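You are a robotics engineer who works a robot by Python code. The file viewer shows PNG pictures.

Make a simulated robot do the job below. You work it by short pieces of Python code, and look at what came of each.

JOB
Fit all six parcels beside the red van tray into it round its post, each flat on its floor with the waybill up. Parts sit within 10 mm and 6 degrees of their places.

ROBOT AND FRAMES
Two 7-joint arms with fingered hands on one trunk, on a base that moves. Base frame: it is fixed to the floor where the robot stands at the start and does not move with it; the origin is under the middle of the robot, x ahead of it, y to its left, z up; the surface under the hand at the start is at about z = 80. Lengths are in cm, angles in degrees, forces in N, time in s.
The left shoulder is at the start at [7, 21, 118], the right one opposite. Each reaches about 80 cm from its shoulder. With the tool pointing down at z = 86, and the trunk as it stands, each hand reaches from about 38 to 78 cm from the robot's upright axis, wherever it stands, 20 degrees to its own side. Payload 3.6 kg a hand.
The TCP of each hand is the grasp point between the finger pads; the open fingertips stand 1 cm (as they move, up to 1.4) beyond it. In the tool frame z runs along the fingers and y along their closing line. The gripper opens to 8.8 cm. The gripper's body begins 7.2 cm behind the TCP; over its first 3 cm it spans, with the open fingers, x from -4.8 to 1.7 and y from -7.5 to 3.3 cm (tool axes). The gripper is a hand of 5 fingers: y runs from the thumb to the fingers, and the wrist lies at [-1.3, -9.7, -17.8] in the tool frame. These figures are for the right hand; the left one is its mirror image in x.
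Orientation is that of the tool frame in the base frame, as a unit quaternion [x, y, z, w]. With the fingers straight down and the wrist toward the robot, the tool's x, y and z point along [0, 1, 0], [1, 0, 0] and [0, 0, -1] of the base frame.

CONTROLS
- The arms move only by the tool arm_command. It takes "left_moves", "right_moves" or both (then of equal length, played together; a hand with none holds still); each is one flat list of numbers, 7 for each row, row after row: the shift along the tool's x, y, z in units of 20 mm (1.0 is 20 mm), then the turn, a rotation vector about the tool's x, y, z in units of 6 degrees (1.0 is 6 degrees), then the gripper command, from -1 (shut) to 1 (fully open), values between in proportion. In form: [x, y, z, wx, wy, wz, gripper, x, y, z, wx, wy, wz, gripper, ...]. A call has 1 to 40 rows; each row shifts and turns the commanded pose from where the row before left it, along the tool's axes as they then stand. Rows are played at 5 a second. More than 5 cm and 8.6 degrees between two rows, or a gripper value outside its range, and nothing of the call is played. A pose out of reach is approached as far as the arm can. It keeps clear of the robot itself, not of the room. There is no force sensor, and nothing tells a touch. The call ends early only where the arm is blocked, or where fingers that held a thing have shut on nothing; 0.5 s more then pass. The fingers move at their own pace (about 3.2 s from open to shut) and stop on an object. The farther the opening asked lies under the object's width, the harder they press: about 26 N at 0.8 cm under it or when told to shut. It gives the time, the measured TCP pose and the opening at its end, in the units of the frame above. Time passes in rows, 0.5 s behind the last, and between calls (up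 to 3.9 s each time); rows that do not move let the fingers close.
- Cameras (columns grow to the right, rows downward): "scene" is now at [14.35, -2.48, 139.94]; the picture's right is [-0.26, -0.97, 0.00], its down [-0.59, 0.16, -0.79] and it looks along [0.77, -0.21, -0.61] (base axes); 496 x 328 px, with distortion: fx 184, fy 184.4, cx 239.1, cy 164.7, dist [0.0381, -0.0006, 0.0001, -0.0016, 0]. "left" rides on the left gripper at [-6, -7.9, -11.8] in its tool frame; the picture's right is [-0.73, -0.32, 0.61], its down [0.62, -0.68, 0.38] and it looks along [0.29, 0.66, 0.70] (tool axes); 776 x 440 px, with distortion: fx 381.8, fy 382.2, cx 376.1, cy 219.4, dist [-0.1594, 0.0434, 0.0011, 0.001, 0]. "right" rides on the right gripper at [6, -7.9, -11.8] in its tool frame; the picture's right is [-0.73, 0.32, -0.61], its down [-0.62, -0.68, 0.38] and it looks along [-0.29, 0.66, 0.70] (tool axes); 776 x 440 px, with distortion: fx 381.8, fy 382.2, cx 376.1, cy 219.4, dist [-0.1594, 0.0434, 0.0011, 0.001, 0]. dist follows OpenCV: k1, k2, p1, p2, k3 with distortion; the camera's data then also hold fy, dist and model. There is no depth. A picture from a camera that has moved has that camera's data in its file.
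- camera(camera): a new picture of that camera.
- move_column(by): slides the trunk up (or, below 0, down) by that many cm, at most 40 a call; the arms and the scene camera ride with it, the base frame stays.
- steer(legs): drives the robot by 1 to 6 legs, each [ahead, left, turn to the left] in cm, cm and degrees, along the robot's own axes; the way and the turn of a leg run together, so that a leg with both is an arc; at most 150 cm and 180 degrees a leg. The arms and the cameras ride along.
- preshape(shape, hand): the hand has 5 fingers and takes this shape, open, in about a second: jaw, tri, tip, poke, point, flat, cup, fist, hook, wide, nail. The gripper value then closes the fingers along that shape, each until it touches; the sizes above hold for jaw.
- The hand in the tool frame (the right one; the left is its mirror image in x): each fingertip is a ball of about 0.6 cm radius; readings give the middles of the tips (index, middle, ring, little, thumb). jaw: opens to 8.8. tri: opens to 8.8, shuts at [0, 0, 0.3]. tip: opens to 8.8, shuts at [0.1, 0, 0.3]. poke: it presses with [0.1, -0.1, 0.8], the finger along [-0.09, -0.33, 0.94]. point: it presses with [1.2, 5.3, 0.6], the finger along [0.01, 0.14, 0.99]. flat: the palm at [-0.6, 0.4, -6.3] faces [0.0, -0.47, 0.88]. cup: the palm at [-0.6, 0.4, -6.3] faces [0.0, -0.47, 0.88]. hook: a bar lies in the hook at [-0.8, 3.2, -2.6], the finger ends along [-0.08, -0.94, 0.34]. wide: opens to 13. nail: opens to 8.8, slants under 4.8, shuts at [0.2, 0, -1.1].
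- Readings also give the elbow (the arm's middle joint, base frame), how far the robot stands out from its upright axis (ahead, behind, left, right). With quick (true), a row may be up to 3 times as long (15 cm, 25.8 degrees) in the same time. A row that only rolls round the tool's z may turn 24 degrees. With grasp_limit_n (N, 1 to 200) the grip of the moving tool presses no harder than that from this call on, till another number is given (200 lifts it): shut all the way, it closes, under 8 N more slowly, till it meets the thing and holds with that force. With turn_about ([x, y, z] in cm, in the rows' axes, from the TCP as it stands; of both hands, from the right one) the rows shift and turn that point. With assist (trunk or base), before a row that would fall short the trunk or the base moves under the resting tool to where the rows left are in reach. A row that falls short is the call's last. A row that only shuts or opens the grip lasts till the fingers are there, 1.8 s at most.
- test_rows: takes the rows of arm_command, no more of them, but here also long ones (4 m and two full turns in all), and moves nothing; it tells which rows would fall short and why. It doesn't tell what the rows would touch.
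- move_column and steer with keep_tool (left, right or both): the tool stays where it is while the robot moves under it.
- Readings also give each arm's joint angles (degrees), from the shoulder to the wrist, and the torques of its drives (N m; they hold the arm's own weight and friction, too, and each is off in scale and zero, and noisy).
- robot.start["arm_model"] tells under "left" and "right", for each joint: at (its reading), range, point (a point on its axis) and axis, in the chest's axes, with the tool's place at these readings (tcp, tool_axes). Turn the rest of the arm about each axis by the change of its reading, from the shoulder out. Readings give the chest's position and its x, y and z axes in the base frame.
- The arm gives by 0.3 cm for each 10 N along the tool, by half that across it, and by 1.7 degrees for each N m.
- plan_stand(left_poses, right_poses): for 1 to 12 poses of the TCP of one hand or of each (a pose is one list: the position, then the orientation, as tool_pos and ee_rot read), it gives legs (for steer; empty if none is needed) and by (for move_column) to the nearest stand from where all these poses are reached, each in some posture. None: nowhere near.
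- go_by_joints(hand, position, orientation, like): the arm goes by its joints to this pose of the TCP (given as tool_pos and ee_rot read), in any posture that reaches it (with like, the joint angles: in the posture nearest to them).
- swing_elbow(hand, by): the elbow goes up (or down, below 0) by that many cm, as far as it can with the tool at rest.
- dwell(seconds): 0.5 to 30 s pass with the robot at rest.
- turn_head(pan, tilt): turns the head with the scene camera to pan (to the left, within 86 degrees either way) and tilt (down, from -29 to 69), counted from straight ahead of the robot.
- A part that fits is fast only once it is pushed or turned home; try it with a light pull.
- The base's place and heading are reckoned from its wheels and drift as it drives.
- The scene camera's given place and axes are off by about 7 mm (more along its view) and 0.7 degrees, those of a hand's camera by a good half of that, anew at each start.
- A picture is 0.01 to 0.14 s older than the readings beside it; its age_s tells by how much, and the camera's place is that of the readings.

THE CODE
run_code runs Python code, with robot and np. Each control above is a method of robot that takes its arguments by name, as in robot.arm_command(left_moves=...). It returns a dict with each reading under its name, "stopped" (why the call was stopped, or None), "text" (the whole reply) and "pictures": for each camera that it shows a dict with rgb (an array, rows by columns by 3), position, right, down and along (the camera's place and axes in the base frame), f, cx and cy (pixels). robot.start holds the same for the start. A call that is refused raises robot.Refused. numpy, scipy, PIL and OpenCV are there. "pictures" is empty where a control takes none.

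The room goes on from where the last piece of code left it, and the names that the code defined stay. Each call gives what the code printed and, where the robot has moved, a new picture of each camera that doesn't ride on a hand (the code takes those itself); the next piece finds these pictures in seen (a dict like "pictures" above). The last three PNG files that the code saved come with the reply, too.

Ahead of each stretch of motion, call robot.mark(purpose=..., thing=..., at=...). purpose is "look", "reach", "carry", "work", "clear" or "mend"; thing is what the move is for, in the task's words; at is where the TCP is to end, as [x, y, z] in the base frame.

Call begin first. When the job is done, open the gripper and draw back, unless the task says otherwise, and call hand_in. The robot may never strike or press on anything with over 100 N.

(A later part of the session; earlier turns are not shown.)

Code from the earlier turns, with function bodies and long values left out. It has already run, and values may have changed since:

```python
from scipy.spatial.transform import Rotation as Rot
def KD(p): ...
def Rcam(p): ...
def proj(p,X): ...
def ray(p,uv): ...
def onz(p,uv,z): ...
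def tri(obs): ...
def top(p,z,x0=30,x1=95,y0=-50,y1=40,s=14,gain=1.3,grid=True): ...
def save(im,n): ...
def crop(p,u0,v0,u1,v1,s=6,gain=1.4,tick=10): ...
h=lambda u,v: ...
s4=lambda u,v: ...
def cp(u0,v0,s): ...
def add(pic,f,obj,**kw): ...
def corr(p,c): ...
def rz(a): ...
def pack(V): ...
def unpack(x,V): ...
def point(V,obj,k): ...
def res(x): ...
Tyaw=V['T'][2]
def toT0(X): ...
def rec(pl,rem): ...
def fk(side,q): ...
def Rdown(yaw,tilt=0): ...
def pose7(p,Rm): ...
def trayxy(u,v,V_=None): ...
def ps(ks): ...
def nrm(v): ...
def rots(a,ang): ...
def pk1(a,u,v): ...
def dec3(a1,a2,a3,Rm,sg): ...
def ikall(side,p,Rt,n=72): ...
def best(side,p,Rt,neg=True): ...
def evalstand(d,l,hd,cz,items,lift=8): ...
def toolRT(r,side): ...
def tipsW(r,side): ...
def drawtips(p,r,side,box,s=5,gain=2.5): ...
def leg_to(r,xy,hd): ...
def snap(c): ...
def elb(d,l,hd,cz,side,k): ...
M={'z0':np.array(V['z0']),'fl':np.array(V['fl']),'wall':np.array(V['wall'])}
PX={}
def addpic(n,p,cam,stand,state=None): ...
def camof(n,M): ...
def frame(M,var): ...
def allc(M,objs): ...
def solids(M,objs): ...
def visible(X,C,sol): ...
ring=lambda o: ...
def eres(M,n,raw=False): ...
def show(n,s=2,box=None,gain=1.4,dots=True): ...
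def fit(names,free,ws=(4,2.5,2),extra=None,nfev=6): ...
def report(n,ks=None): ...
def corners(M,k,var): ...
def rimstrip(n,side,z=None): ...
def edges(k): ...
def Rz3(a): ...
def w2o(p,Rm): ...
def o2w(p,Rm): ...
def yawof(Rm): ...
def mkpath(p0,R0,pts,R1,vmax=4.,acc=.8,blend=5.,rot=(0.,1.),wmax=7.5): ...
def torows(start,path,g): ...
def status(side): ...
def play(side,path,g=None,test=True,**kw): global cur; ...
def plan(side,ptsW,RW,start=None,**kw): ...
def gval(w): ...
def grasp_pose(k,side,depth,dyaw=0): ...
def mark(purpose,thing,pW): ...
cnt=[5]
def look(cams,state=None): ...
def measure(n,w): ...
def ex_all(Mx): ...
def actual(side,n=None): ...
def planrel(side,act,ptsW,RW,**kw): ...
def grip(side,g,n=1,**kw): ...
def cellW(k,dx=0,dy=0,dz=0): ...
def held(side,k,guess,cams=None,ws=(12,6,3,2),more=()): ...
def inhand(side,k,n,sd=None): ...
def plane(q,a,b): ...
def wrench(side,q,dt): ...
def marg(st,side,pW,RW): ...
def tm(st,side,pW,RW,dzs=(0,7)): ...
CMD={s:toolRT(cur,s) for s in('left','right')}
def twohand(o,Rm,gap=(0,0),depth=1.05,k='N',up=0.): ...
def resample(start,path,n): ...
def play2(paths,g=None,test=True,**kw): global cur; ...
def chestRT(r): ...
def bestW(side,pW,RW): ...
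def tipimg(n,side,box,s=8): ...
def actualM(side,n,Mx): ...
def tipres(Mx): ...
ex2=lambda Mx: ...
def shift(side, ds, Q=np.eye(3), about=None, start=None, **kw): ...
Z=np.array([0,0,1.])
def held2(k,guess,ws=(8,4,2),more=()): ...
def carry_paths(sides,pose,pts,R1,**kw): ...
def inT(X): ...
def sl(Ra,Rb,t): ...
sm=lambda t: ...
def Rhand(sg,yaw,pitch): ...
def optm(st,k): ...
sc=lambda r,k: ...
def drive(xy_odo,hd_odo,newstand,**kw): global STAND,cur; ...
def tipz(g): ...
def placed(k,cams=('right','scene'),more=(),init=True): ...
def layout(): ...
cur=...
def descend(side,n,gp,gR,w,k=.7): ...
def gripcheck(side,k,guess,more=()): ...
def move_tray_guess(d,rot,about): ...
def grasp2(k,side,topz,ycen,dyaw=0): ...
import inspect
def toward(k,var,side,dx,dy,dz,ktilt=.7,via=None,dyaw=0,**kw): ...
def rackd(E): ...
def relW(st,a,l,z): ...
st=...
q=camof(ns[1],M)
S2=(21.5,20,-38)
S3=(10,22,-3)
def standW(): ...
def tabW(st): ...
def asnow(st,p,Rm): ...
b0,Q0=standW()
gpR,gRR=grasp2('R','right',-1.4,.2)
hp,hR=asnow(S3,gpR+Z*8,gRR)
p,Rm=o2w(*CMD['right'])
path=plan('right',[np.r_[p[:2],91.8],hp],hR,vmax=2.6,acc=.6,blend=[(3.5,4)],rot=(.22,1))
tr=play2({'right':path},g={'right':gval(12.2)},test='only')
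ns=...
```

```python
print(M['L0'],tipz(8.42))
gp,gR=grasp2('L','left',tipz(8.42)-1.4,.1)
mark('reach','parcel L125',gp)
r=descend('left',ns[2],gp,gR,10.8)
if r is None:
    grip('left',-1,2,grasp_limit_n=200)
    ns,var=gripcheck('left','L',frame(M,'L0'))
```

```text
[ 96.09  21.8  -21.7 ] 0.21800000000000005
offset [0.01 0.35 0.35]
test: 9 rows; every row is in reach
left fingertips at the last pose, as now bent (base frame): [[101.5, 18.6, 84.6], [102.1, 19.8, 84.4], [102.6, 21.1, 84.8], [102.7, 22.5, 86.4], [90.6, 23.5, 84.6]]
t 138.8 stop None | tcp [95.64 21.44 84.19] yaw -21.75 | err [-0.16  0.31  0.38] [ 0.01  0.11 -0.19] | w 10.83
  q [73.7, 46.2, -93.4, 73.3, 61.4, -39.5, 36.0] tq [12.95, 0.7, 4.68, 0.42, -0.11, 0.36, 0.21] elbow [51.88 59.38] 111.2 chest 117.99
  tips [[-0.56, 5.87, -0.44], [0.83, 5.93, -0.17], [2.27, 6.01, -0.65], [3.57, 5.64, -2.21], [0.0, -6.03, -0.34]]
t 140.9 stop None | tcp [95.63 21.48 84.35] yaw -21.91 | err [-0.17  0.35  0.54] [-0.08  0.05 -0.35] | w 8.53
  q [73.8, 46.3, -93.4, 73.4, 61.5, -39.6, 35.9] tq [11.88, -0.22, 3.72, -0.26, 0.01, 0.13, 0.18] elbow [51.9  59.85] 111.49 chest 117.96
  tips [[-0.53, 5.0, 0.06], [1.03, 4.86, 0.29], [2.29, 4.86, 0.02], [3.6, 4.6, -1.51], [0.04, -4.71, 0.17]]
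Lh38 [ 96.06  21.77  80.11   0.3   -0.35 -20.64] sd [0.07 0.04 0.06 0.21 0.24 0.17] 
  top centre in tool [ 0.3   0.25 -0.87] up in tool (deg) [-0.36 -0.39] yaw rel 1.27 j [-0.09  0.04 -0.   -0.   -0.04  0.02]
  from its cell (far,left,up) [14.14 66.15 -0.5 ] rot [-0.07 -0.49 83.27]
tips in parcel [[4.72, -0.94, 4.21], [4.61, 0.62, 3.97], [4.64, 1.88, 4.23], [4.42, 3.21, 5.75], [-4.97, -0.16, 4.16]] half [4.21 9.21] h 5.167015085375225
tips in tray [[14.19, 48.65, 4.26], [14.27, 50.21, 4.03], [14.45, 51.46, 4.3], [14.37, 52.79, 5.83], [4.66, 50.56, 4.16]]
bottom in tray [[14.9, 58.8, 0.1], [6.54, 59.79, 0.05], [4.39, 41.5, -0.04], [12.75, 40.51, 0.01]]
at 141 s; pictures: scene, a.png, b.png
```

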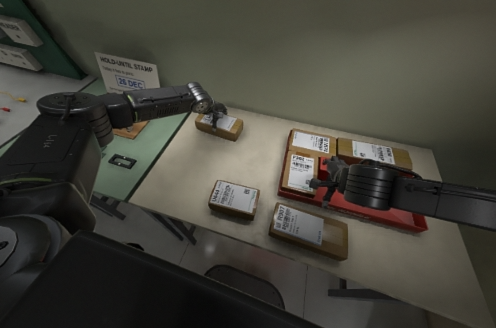

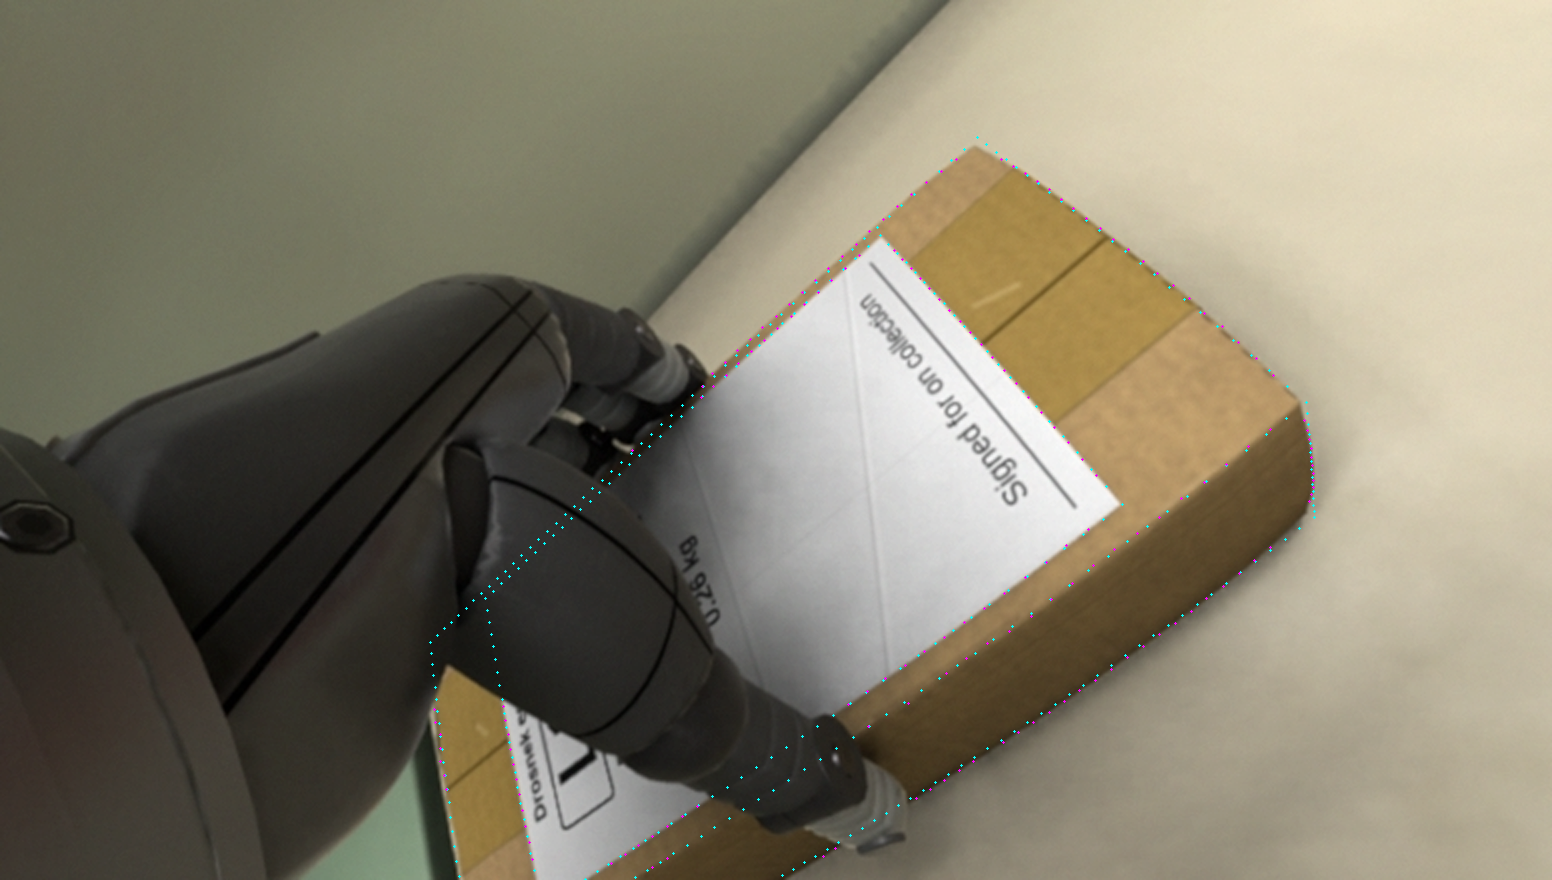

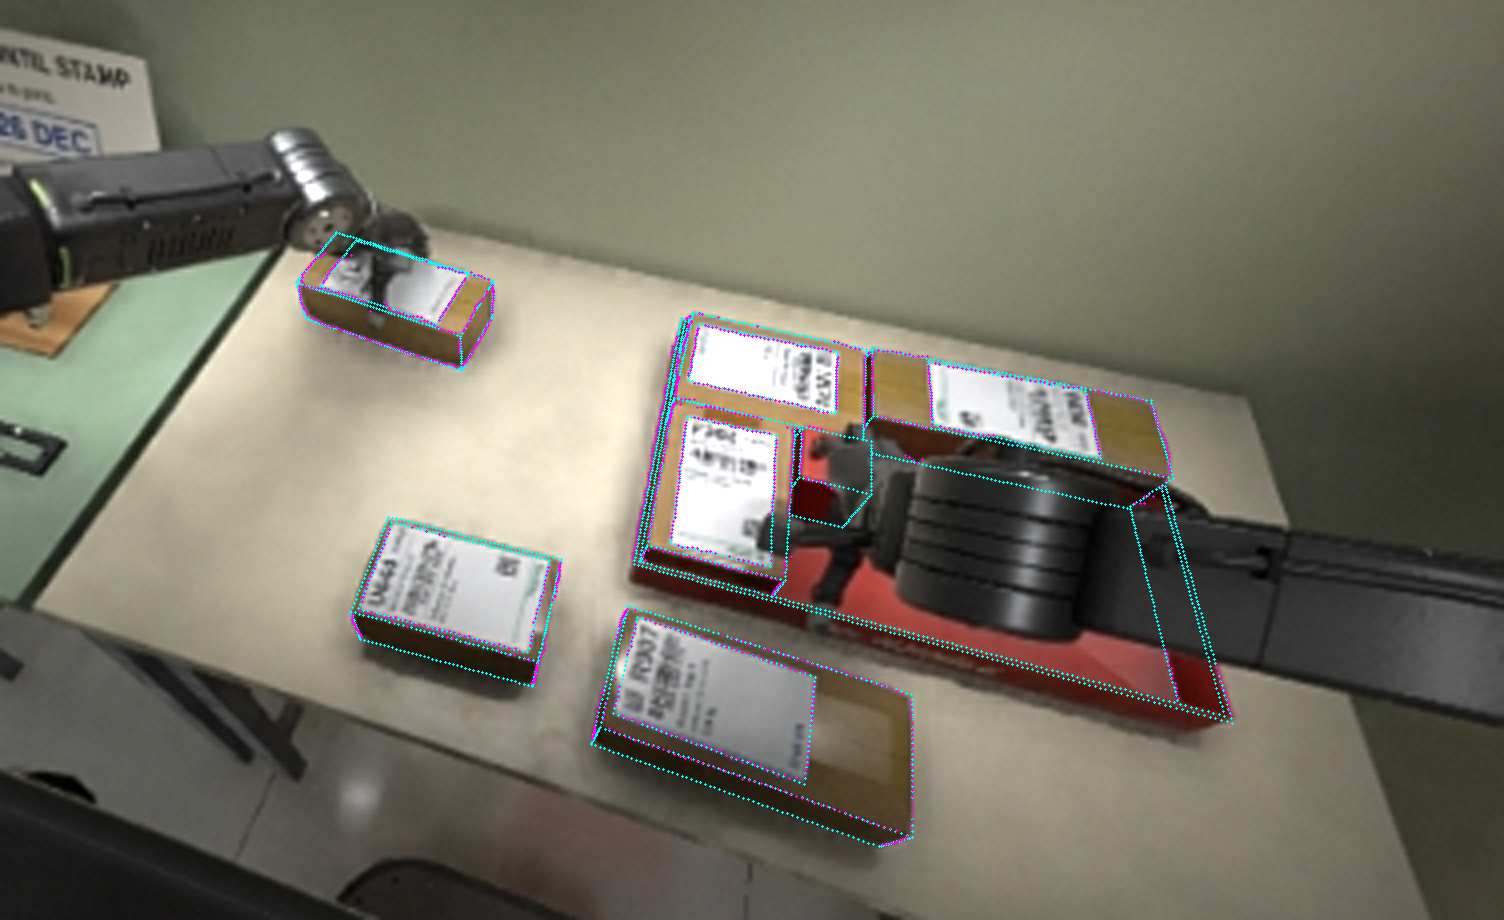

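```python
c,Rc=cellW('L')
mark('carry','parcel L125',c+Z*4.2)
play2({'left':shift('left',[Z*2.6],vmax=.9,acc=.35)})
o,Rm=frame(M,var)
ns,var=gripcheck('left','L',(o+Z*2.2,Rm))
```

```text
test: 6 rows; every row is in reach
left fingertips at the last pose, as now bent (base frame): [[100.6, 18.9, 86.6], [101.1, 20.3, 86.4], [101.6, 21.5, 86.7], [101.8, 22.9, 88.2], [91.8, 23.0, 86.5]]
t 142.5 stop None | tcp [95.54 21.24 86.74] yaw -21.75 | err [-0.26  0.11  0.33] [-0.08  0.05 -0.19] | w 8.49
  q [75.9, 47.6, -92.3, 76.4, 62.1, -42.9, 35.9] tq [14.84, 0.36, 5.74, 0.27, -0.08, 0.48, 0.2] elbow [51.7  60.37] 112.5 chest 118.02
  tips [[-0.53, 5.0, 0.06], [0.91, 4.86, 0.33], [2.27, 4.89, 0.05], [3.6, 4.6, -1.51], [0.23, -4.71, 0.14]]
Lh39 [ 96.01  21.73  82.48   1.15  -0.01 -21.81] sd [0.07 0.04 0.06 0.21 0.24 0.16] 
  top centre in tool [ 0.47  0.17 -0.79] up in tool (deg) [-1.23 -0.01] yaw rel -0.05 j [-0.12 -0.06 -0.02  0.04 -0.05  0.  ]
  from its cell (far,left,up) [14.1  66.1   1.88] rot [ 0.82 -0.95 82.1 ]
tips in parcel [[4.83, -1.01, 4.34], [4.69, 0.42, 4.03], [4.72, 1.79, 4.29], [4.43, 3.15, 5.82], [-4.88, -0.26, 4.24]] half [4.21 9.21] h 5.167015085375225
tips in tray [[14.23, 48.34, 6.72], [14.29, 49.79, 6.45], [14.51, 51.13, 6.73], [14.4, 52.49, 8.29], [4.72, 50.42, 6.64]]
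bottom in tray [[15.03, 58.64, 2.59], [6.69, 59.79, 2.59], [4.17, 41.56, 2.22], [12.5, 40.4, 2.22]]
at 142 s; pictures: scene, a.png, b.png
```

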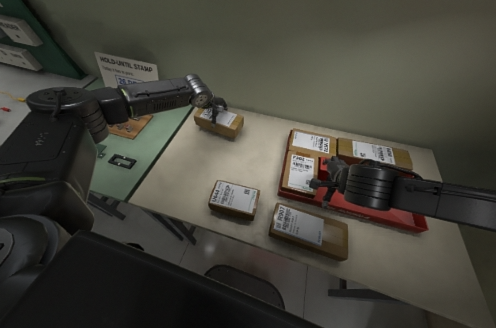

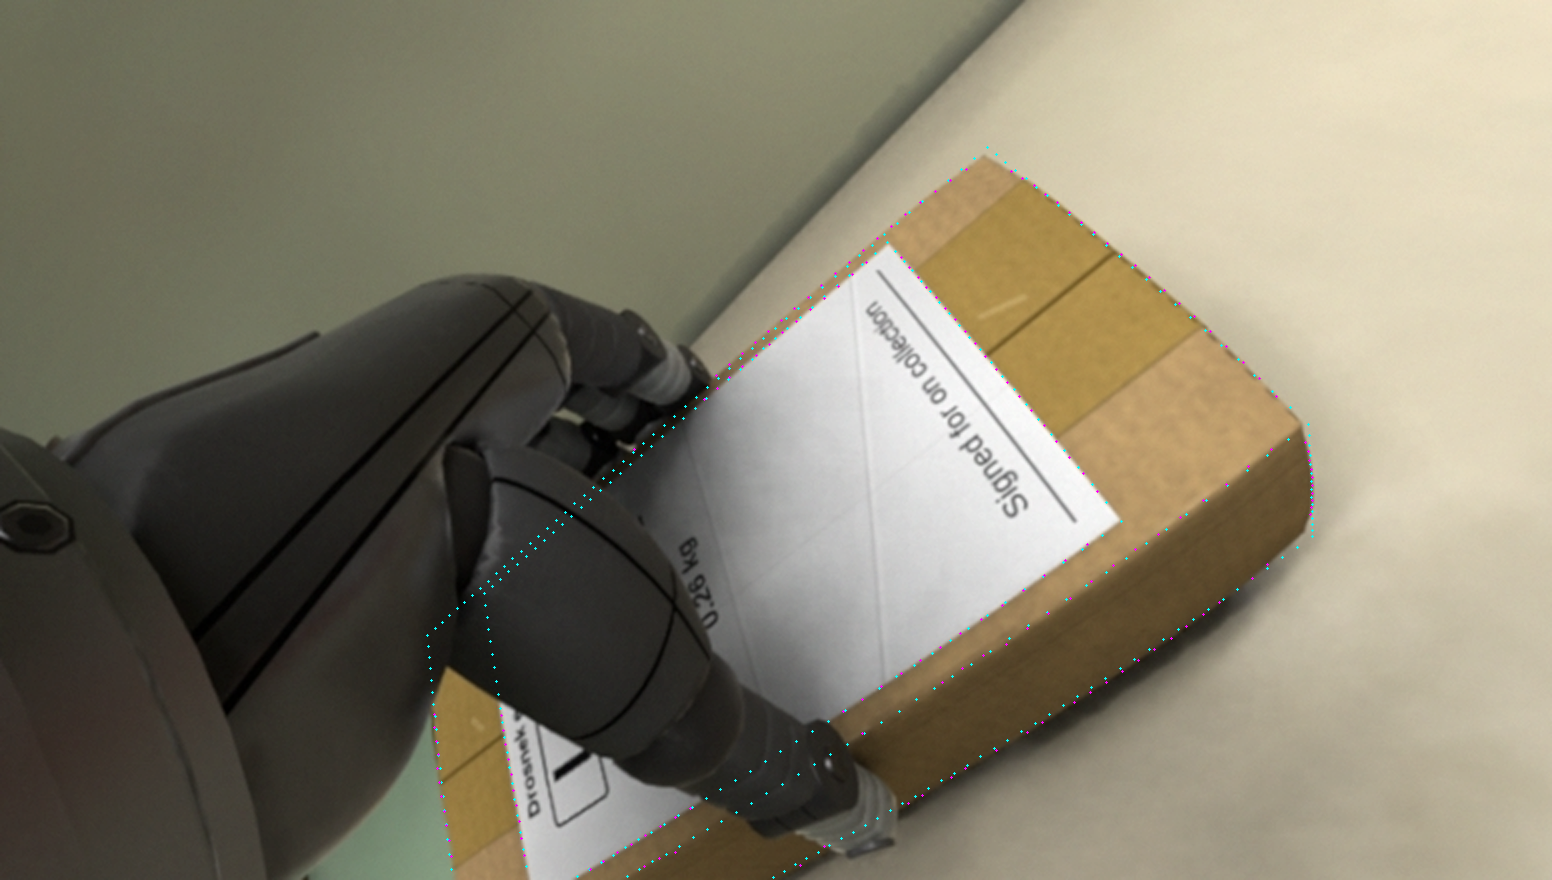

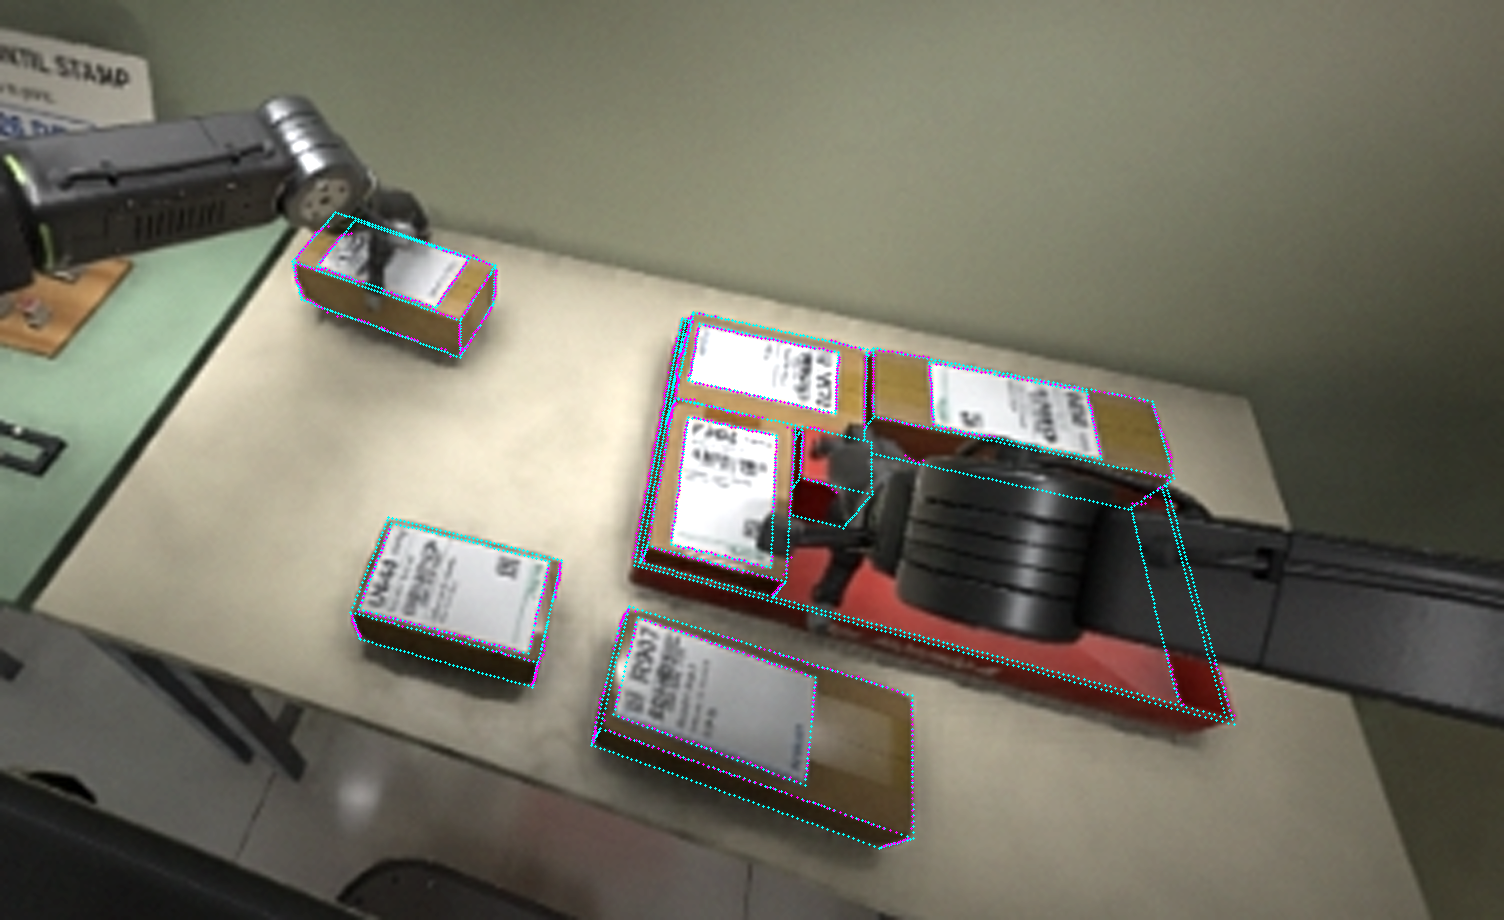

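```python
o,Rm=frame(M,var); c,Rc=asnow(S2,*cellW('L',-.3,0,8.))
print(toT0(c),c[2])
pp=carry_paths(['left'],(o,Rm),[np.r_[o[:2],c[2]],c],Rc,vmax=2.4,acc=.4,blend=[(3.5,6)],rot=(.1,1))
r=play2(pp)
if r is None:
    ns,var=gripcheck('left','L',(c,Rc)); print(cur['stands out'],toT0(cur['right_elbow']),cur['right_elbow'][2])
```

```text
[86.69 18.82] 88.60598588058282
test: 20 rows; every row is in reach
left fingertips at the last pose, as now bent (base frame): [[89.8, -9.8, 92.8], [91.0, -9.2, 92.5], [92.3, -8.7, 92.7], [93.4, -7.9, 94.3], [86.6, -0.6, 92.7]]
t 147.6 stop None | tcp [87.91 -5.08 92.82] yaw -66.42 | err [-0.17  0.14  0.27] [-0.08  0.1   0.22] | w 8.56
  q [81.1, 17.6, -87.8, 61.8, 88.6, -48.7, -7.8] tq [16.67, -1.08, 5.49, 0.69, 0.27, 0.61, 0.2] elbow [59.32 46.29] 113.78 chest 117.98
  tips [[-0.53, 5.0, 0.06], [1.01, 4.87, 0.34], [2.27, 4.89, 0.05], [3.47, 4.93, -1.63], [0.0, -4.77, 0.22]]
Lh40 [ 88.32  -5.11  88.61  -0.79   0.06 -65.97] sd [0.03 0.03 0.03 0.19 0.22 0.16] 
  top centre in tool [ 0.44  0.11 -0.84] up in tool (deg) [-0.58 -0.02] yaw rel 0.54 j [-0.12 -0.11 -0.04  0.06  0.12  0.02]
  from its cell (far,left,up) [13.09 38.2   8.01] rot [-0.21  0.78 37.94]
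tips in parcel [[4.88, -1.02, 4.27], [4.76, 0.51, 3.98], [4.79, 1.78, 4.26], [4.85, 2.99, 5.92], [-4.89, -0.4, 4.11]] half [4.21 9.21] h 5.167015085375225
tips in tray [[10.83, 17.75, 12.82], [11.97, 18.79, 12.5], [12.99, 19.54, 12.76], [14.0, 20.26, 14.41], [5.32, 25.83, 12.66]]
bottom in tray [[18.44, 24.54, 8.41], [13.27, 31.18, 8.41], [-1.25, 19.86, 8.67], [3.92, 13.22, 8.66]]
[71.6, 26.7, 34.2, 49.2] [ 50.31 -23.59] 116.9
at 148 s; pictures: scene, a.png, b.png
```

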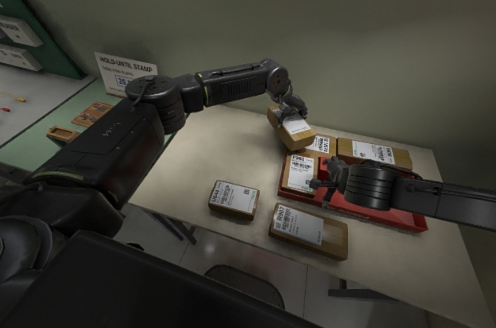

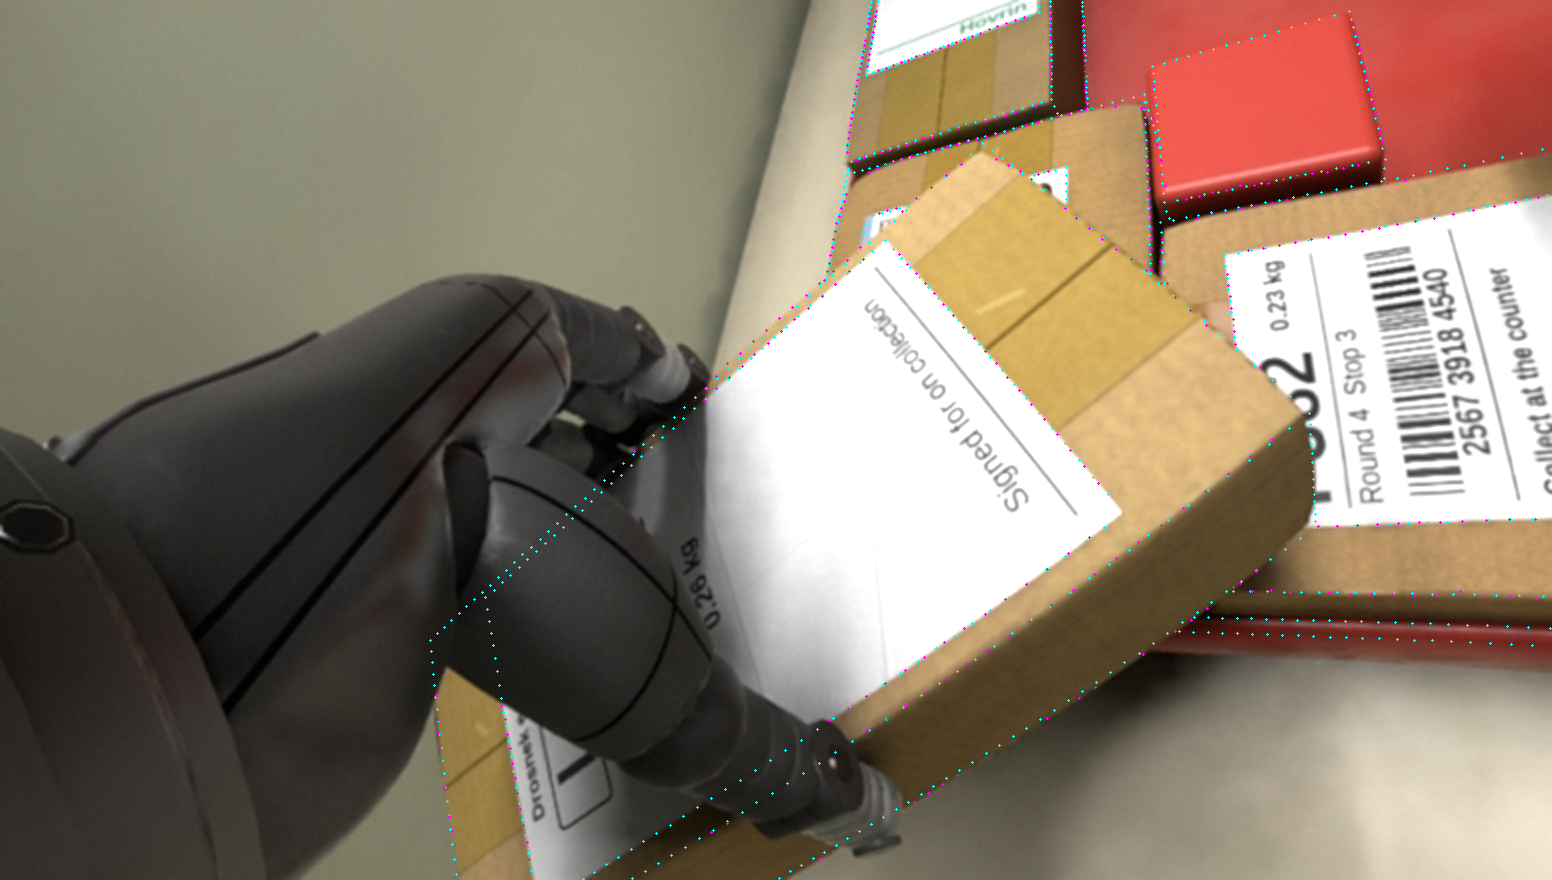

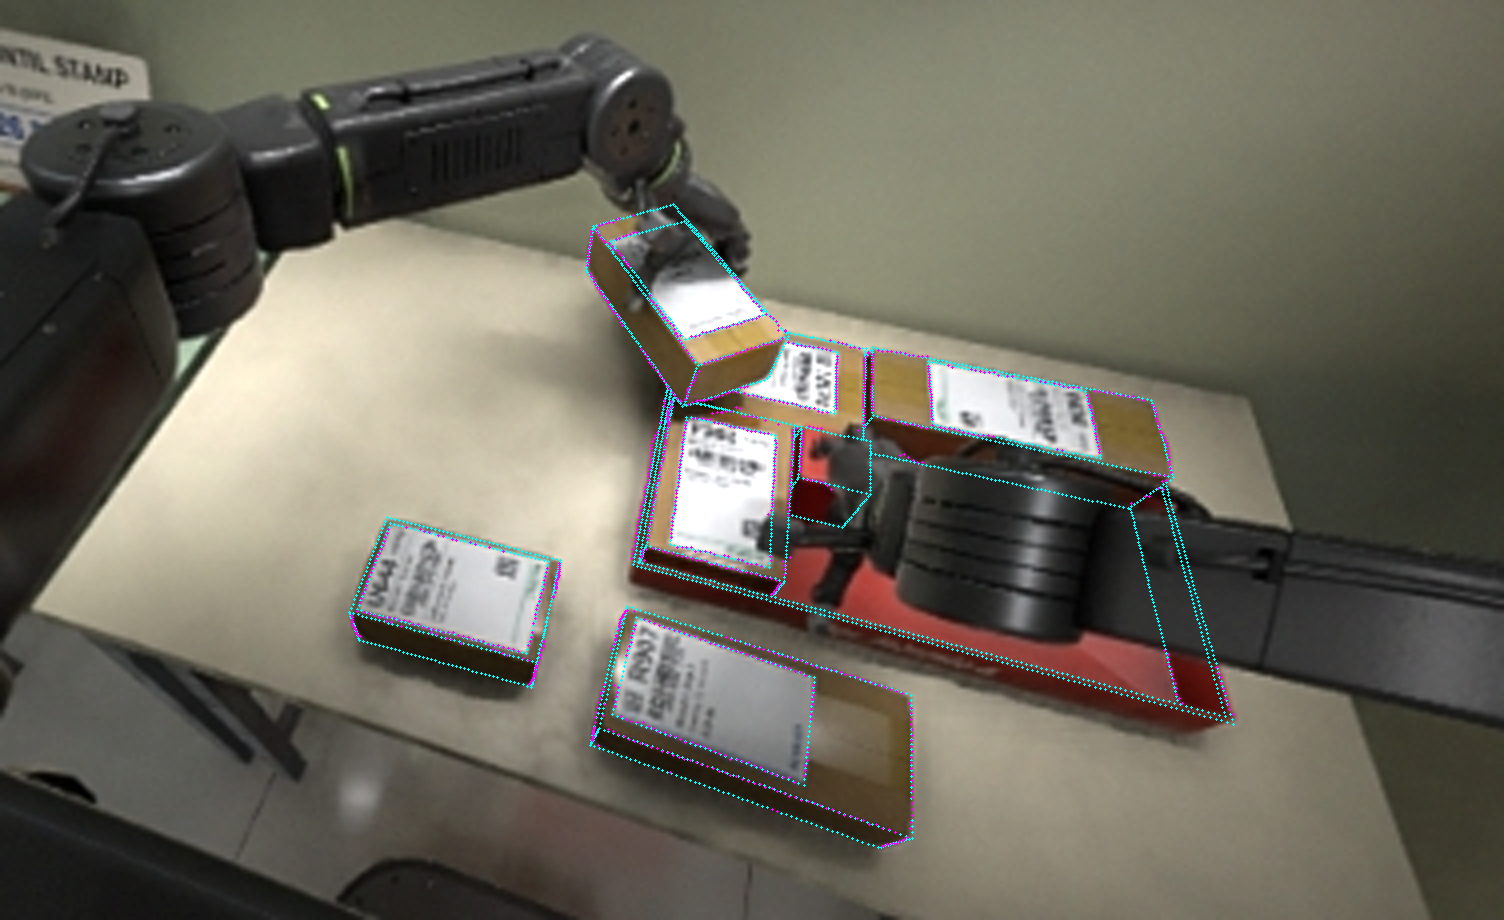

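```python
S2=(23,21.5,-38); print(optm(S2+(118,),'L')[0])
def drive_to(st,name,**kw):
    b,Q=tabW(st); p,Rm=w2o(b,Q); return drive(p[:2],np.degrees(np.arctan2(Rm[1,0],Rm[0,0])),name,**kw)
a=actual('left'); o,Rm=frame(M,var); relL=(a[1].T@(o-a[0]),a[1].T@Rm)
old=drive_to(S2,'stF'); status('left'); status('right')
a=actual('left'); gs=(a[0]+a[1]@relL[0],a[1]@relL[1])
ns=look(['scene','right','left']); M['Lx']=np.r_[gs[0],Rot.from_matrix(gs[1]).as_euler('xyz',degrees=True)]
for n in ns: PX[n]['objs']['L']='Lx'
fit(ns[:1],['stF'],ws=(8,4,2)); print(M['stF'])
a=actual('left'); gs=(a[0]+a[1]@relL[0],a[1]@relL[1]); M['Lx']=np.r_[gs[0],Rot.from_matrix(gs[1]).as_euler('xyz',degrees=True)]
fit(ns,['stF','Lx'],ws=(8,4,2)); print(M['stF'],M['Lx']); print('bottom in tray',inT(corners(M,'L','Lx')[4:8]).round(2).tolist())
save(show(ns[2]),'a.png'); save(show(ns[0],4,(60,60,436,290)),'b.png'); save(show(ns[1]),'c.png')
```

```text
(36, 21)
None [28.86, 14.7, -53.8] [23.9  21.86]
t 149.9 stop None | tcp [ 67.71 -37.2   92.89] yaw -103.63 | err [-0.05  0.21  0.27] [-0.    0.13  0.22] | w 8.55
  q [81.1, 17.8, -87.9, 62.1, 88.6, -48.7, -7.7] tq [16.47, -1.3, 5.37, 0.4, 0.25, 0.65, 0.18] elbow [69.94 20.39] 113.5 chest 118.04
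  tips [[-0.53, 5.0, 0.06], [1.01, 4.87, 0.34], [2.27, 4.89, 0.05], [3.47, 4.93, -1.63], [0.08, -4.71, 0.2]]
t 149.9 stop None | tcp [ 44.6  -28.85  91.24] yaw -51.09 | err [-0.1   0.08 -0.04] [-0.11 -0.    0.07] | w 12.6
  q [90.1, 48.4, -109.6, 132.5, 38.1, -74.7, 93.6] tq [10.82, -0.13, 5.27, 1.48, -0.38, -0.14, 0.03] elbow [ 21.02 -29.78] 116.9 chest 118.04
  tips [[0.47, 6.8, -0.98], [-0.86, 6.92, -1.0], [-2.31, 6.84, -1.34], [-3.81, 6.38, -3.08], [0.0, -6.93, -1.2]]
[-0.48 -0.41  0.77]
[-0.28 -0.63  0.9 ] [  68.38  -37.09   88.58   -0.78    0.29 -102.55]
bottom in tray [[6.23, -17.63, 8.36], [6.03, -9.21, 8.4], [-12.38, -9.65, 8.66], [-12.18, -18.06, 8.61]]
at 150 s; pictures: scene, a.png, b.png, c.png
```

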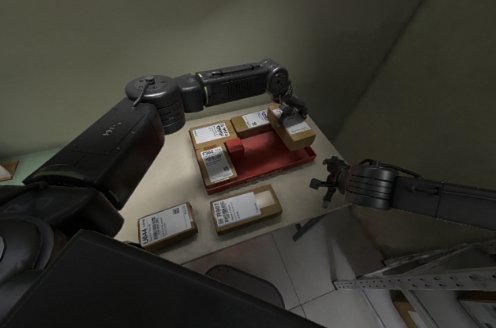

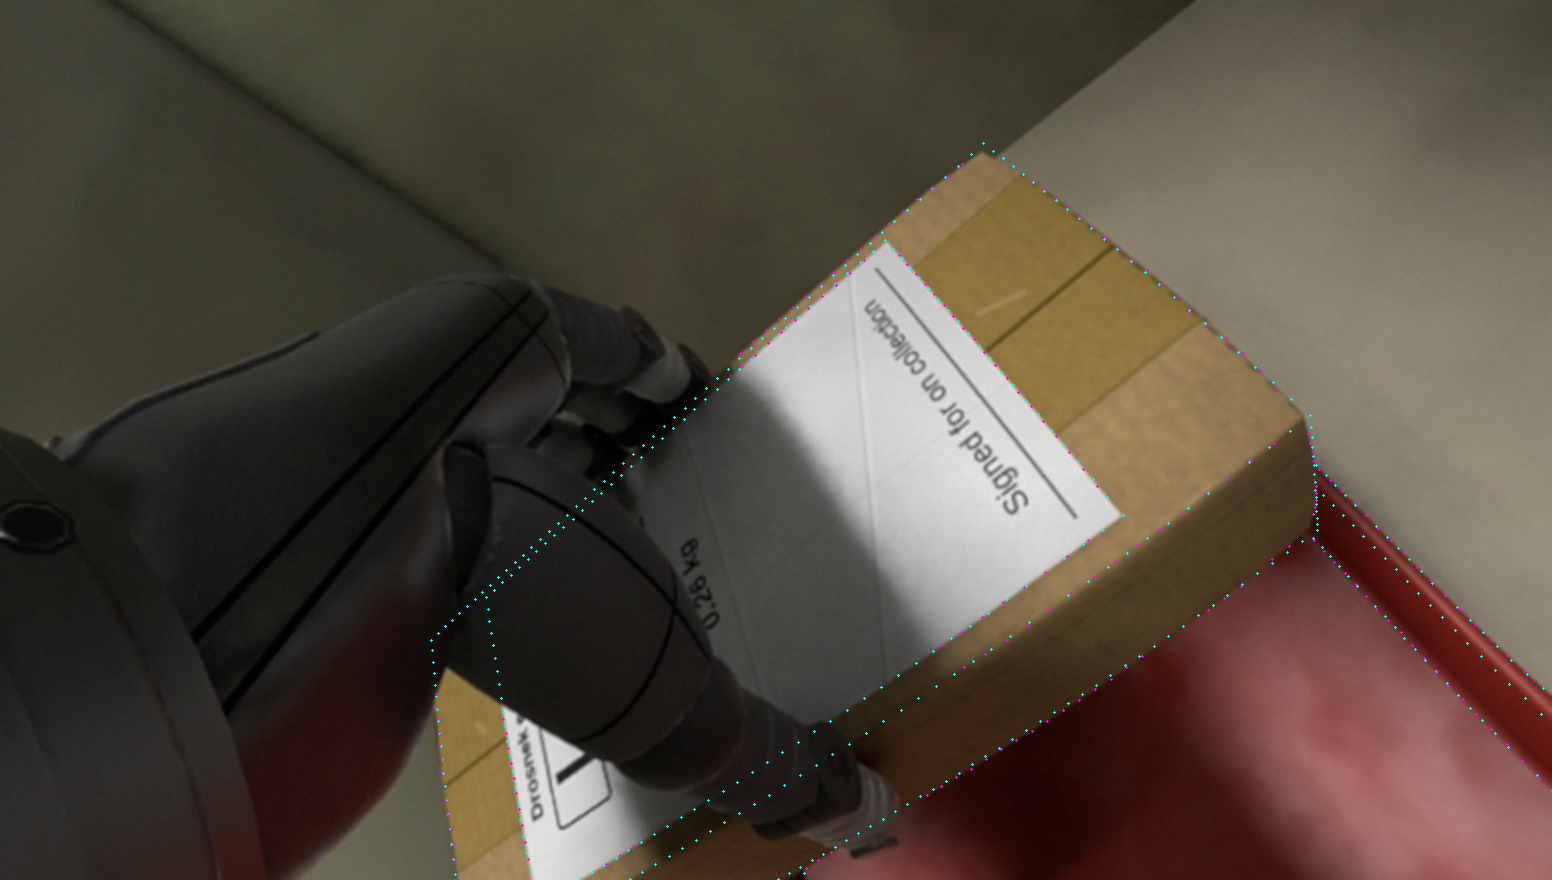

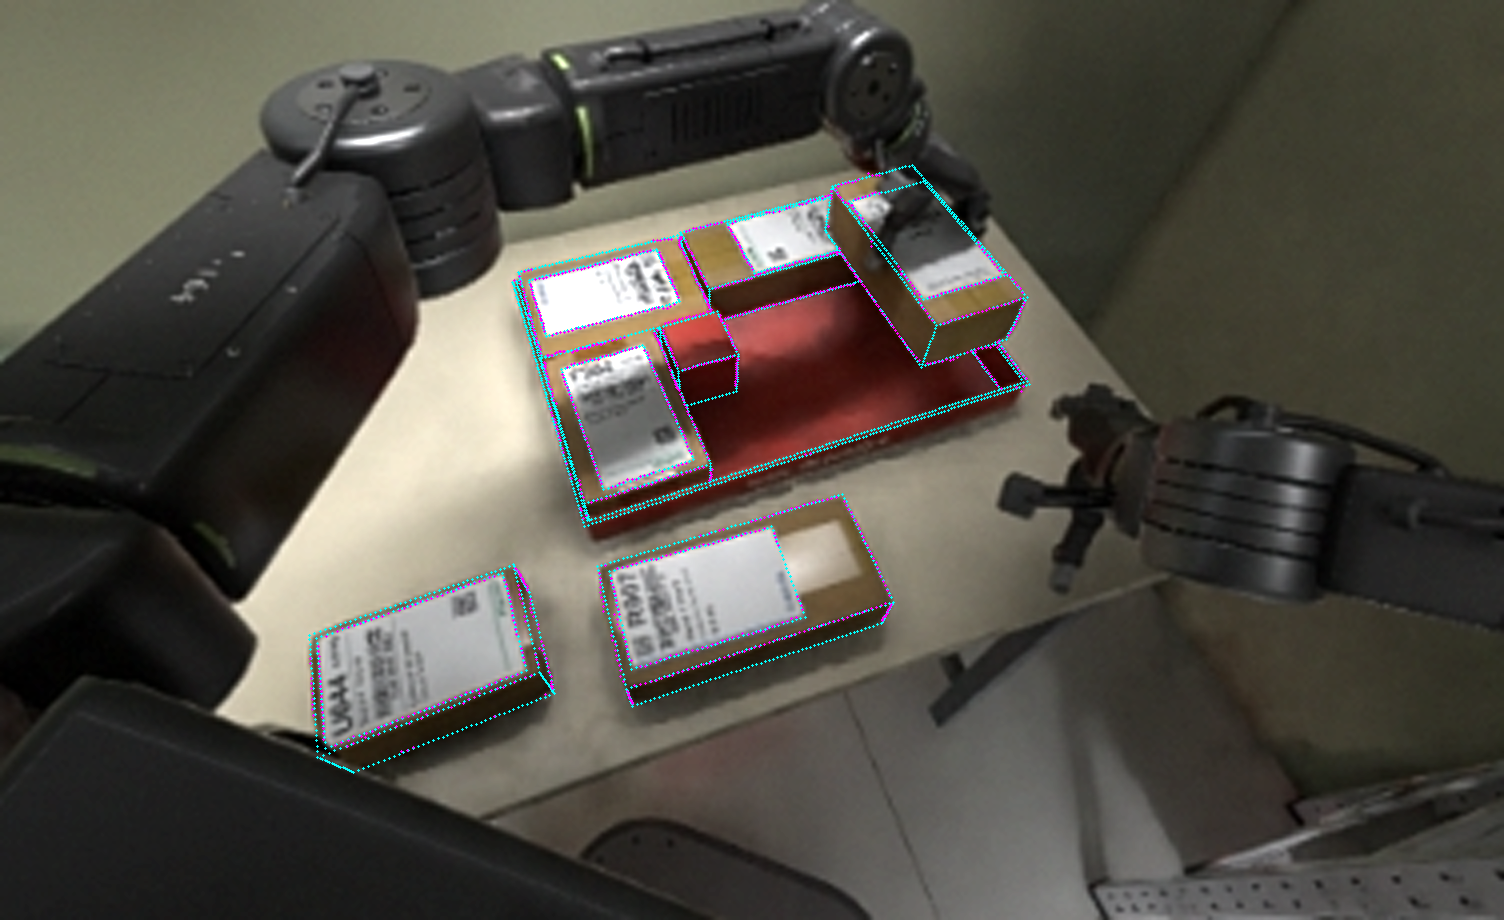

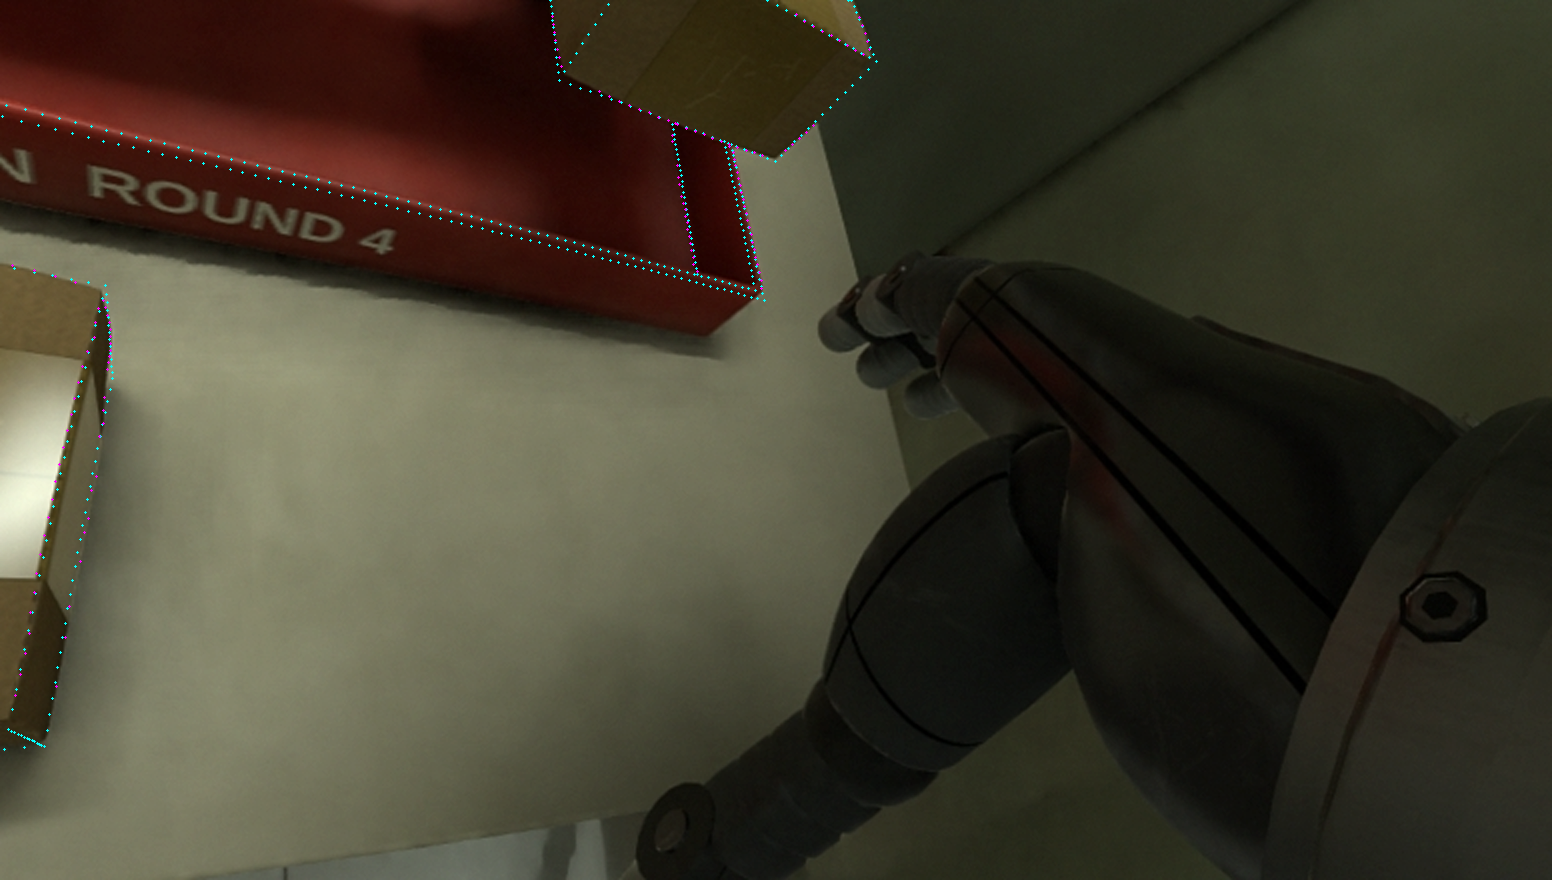

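```python
def gripcheck3(side,k,guess,more=()):
    other='left' if side=='right' else 'right'
    ns=look([side,'scene',other]); var=k+'h'+str(cnt[0]); M[var]=np.r_[guess[0],Rot.from_matrix(guess[1]).as_euler('xyz',degrees=True)]
    for n in ns: PX[n]['objs'][k]=var
    g0={v:M[v].copy() for v in [var]+list(more)}
    sd=fit(ns,[var]+list(more),ws=(10,6,3,2),extra=lambda Mx:np.concatenate([(Mx[v]-g0[v])/([1,1,1,5,5,5] if v==var else [.1,.1,.3]) for v in g0]))
    inhand(side,k,ns[0],sd[var]); a=actual(side,ns[0]); o,Rm=frame(M,var); tw=a[0]+np.array(cur[side+'_fingertips'])@a[1].T
    print('tips in parcel',((tw-o)@Rm).round(2).tolist(),'half',M['sh'+k][:2]/2,'h',M['sh'+k][2]); print('tips in tray',inT(tw).round(2).tolist()); print('bottom in tray',inT(corners(M,k,var)[4:8]).round(2).tolist())
    save(show(ns[0]),'a.png'); save(show(ns[2]),'c.png'); return ns,var
pp,gs=toward('L','Lx','left',-.2,0,3.8,via=[(-.3,0,6.6)],blend=[(1.5,1.)],vmax=1.3)
r=play2(pp)
if r is None:
    ns,var=gripcheck3('left','L',gs,more=['T1','Et']); layout(); save(show(ns[1],9,(180,90,340,200)),'b.png')
```

```text
test: 9 rows; every row is in reach
left fingertips at the last pose, as now bent (base frame): [[63.9, -43.9, 88.6], [65.4, -44.2, 88.3], [66.6, -44.5, 88.6], [67.9, -44.9, 90.3], [67.0, -34.7, 88.4]]
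t 152.2 stop None | tcp [ 66.09 -38.78  88.63] yaw -104.28 | err [-0.03  0.14  0.19] [0.16 0.29 0.3 ] | w 8.58
  q [76.7, 11.2, -87.6, 54.0, 87.3, -45.7, -11.7] tq [16.25, -2.39, 4.84, 0.67, 0.32, 0.65, 0.2] elbow [68.02 17.63] 111.26 chest 118.04
  tips [[-0.56, 4.94, 0.08], [1.01, 4.78, 0.39], [2.33, 4.83, 0.09], [3.47, 4.93, -1.63], [0.09, -4.87, 0.16]]
Lh42 [  66.29  -38.84   84.33   -0.78    1.08 -104.06] sd [0.04 0.05 0.04 0.16 0.16 0.15] 
  top centre in tool [ 0.18  0.03 -0.75] up in tool (deg) [-0.08  1.11] yaw rel 0.26 j [-0.14 -0.03 -0.    0.03 -0.05  0.06]
  from its cell (far,left,up) [-0.23  0.1   3.72] rot [ 1.08  0.78 -0.12]
tips in parcel [[4.92, -0.76, 4.43], [4.78, 0.81, 4.11], [4.83, 2.13, 4.41], [4.9, 3.27, 6.13], [-4.88, -0.06, 4.16]] half [4.21 9.21] h 5.167015085375225
tips in tray [[-5.44, -20.91, 8.6], [-3.88, -20.76, 8.26], [-2.55, -20.82, 8.54], [-1.39, -20.92, 10.25], [-4.73, -11.1, 8.5]]
bottom in tray [[4.46, -20.13, 4.05], [4.48, -11.71, 4.2], [-13.93, -11.68, 4.45], [-13.95, -20.09, 4.3]]
tray [ 74.71 -24.54 -13.93] moved [ 0.39 -0.93] turn 1.5
E off cell [-0.17  0.07] yaw 0.21 corners [[13.62, -20.07], [13.53, 3.24], [5.04, 3.21], [5.13, -20.1]]
N off cell [-0.05 -0.01] yaw -1.12 corners [[13.83, 20.08], [2.38, 20.31], [2.06, 3.89], [13.51, 3.66]]
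P off cell [-0.01  0.1 ] yaw 0.03 corners [[-13.76, 20.38], [-13.76, 9.81], [1.75, 9.81], [1.74, 20.39]]
at 152 s; pictures: scene, a.png, c.png, b.png
```

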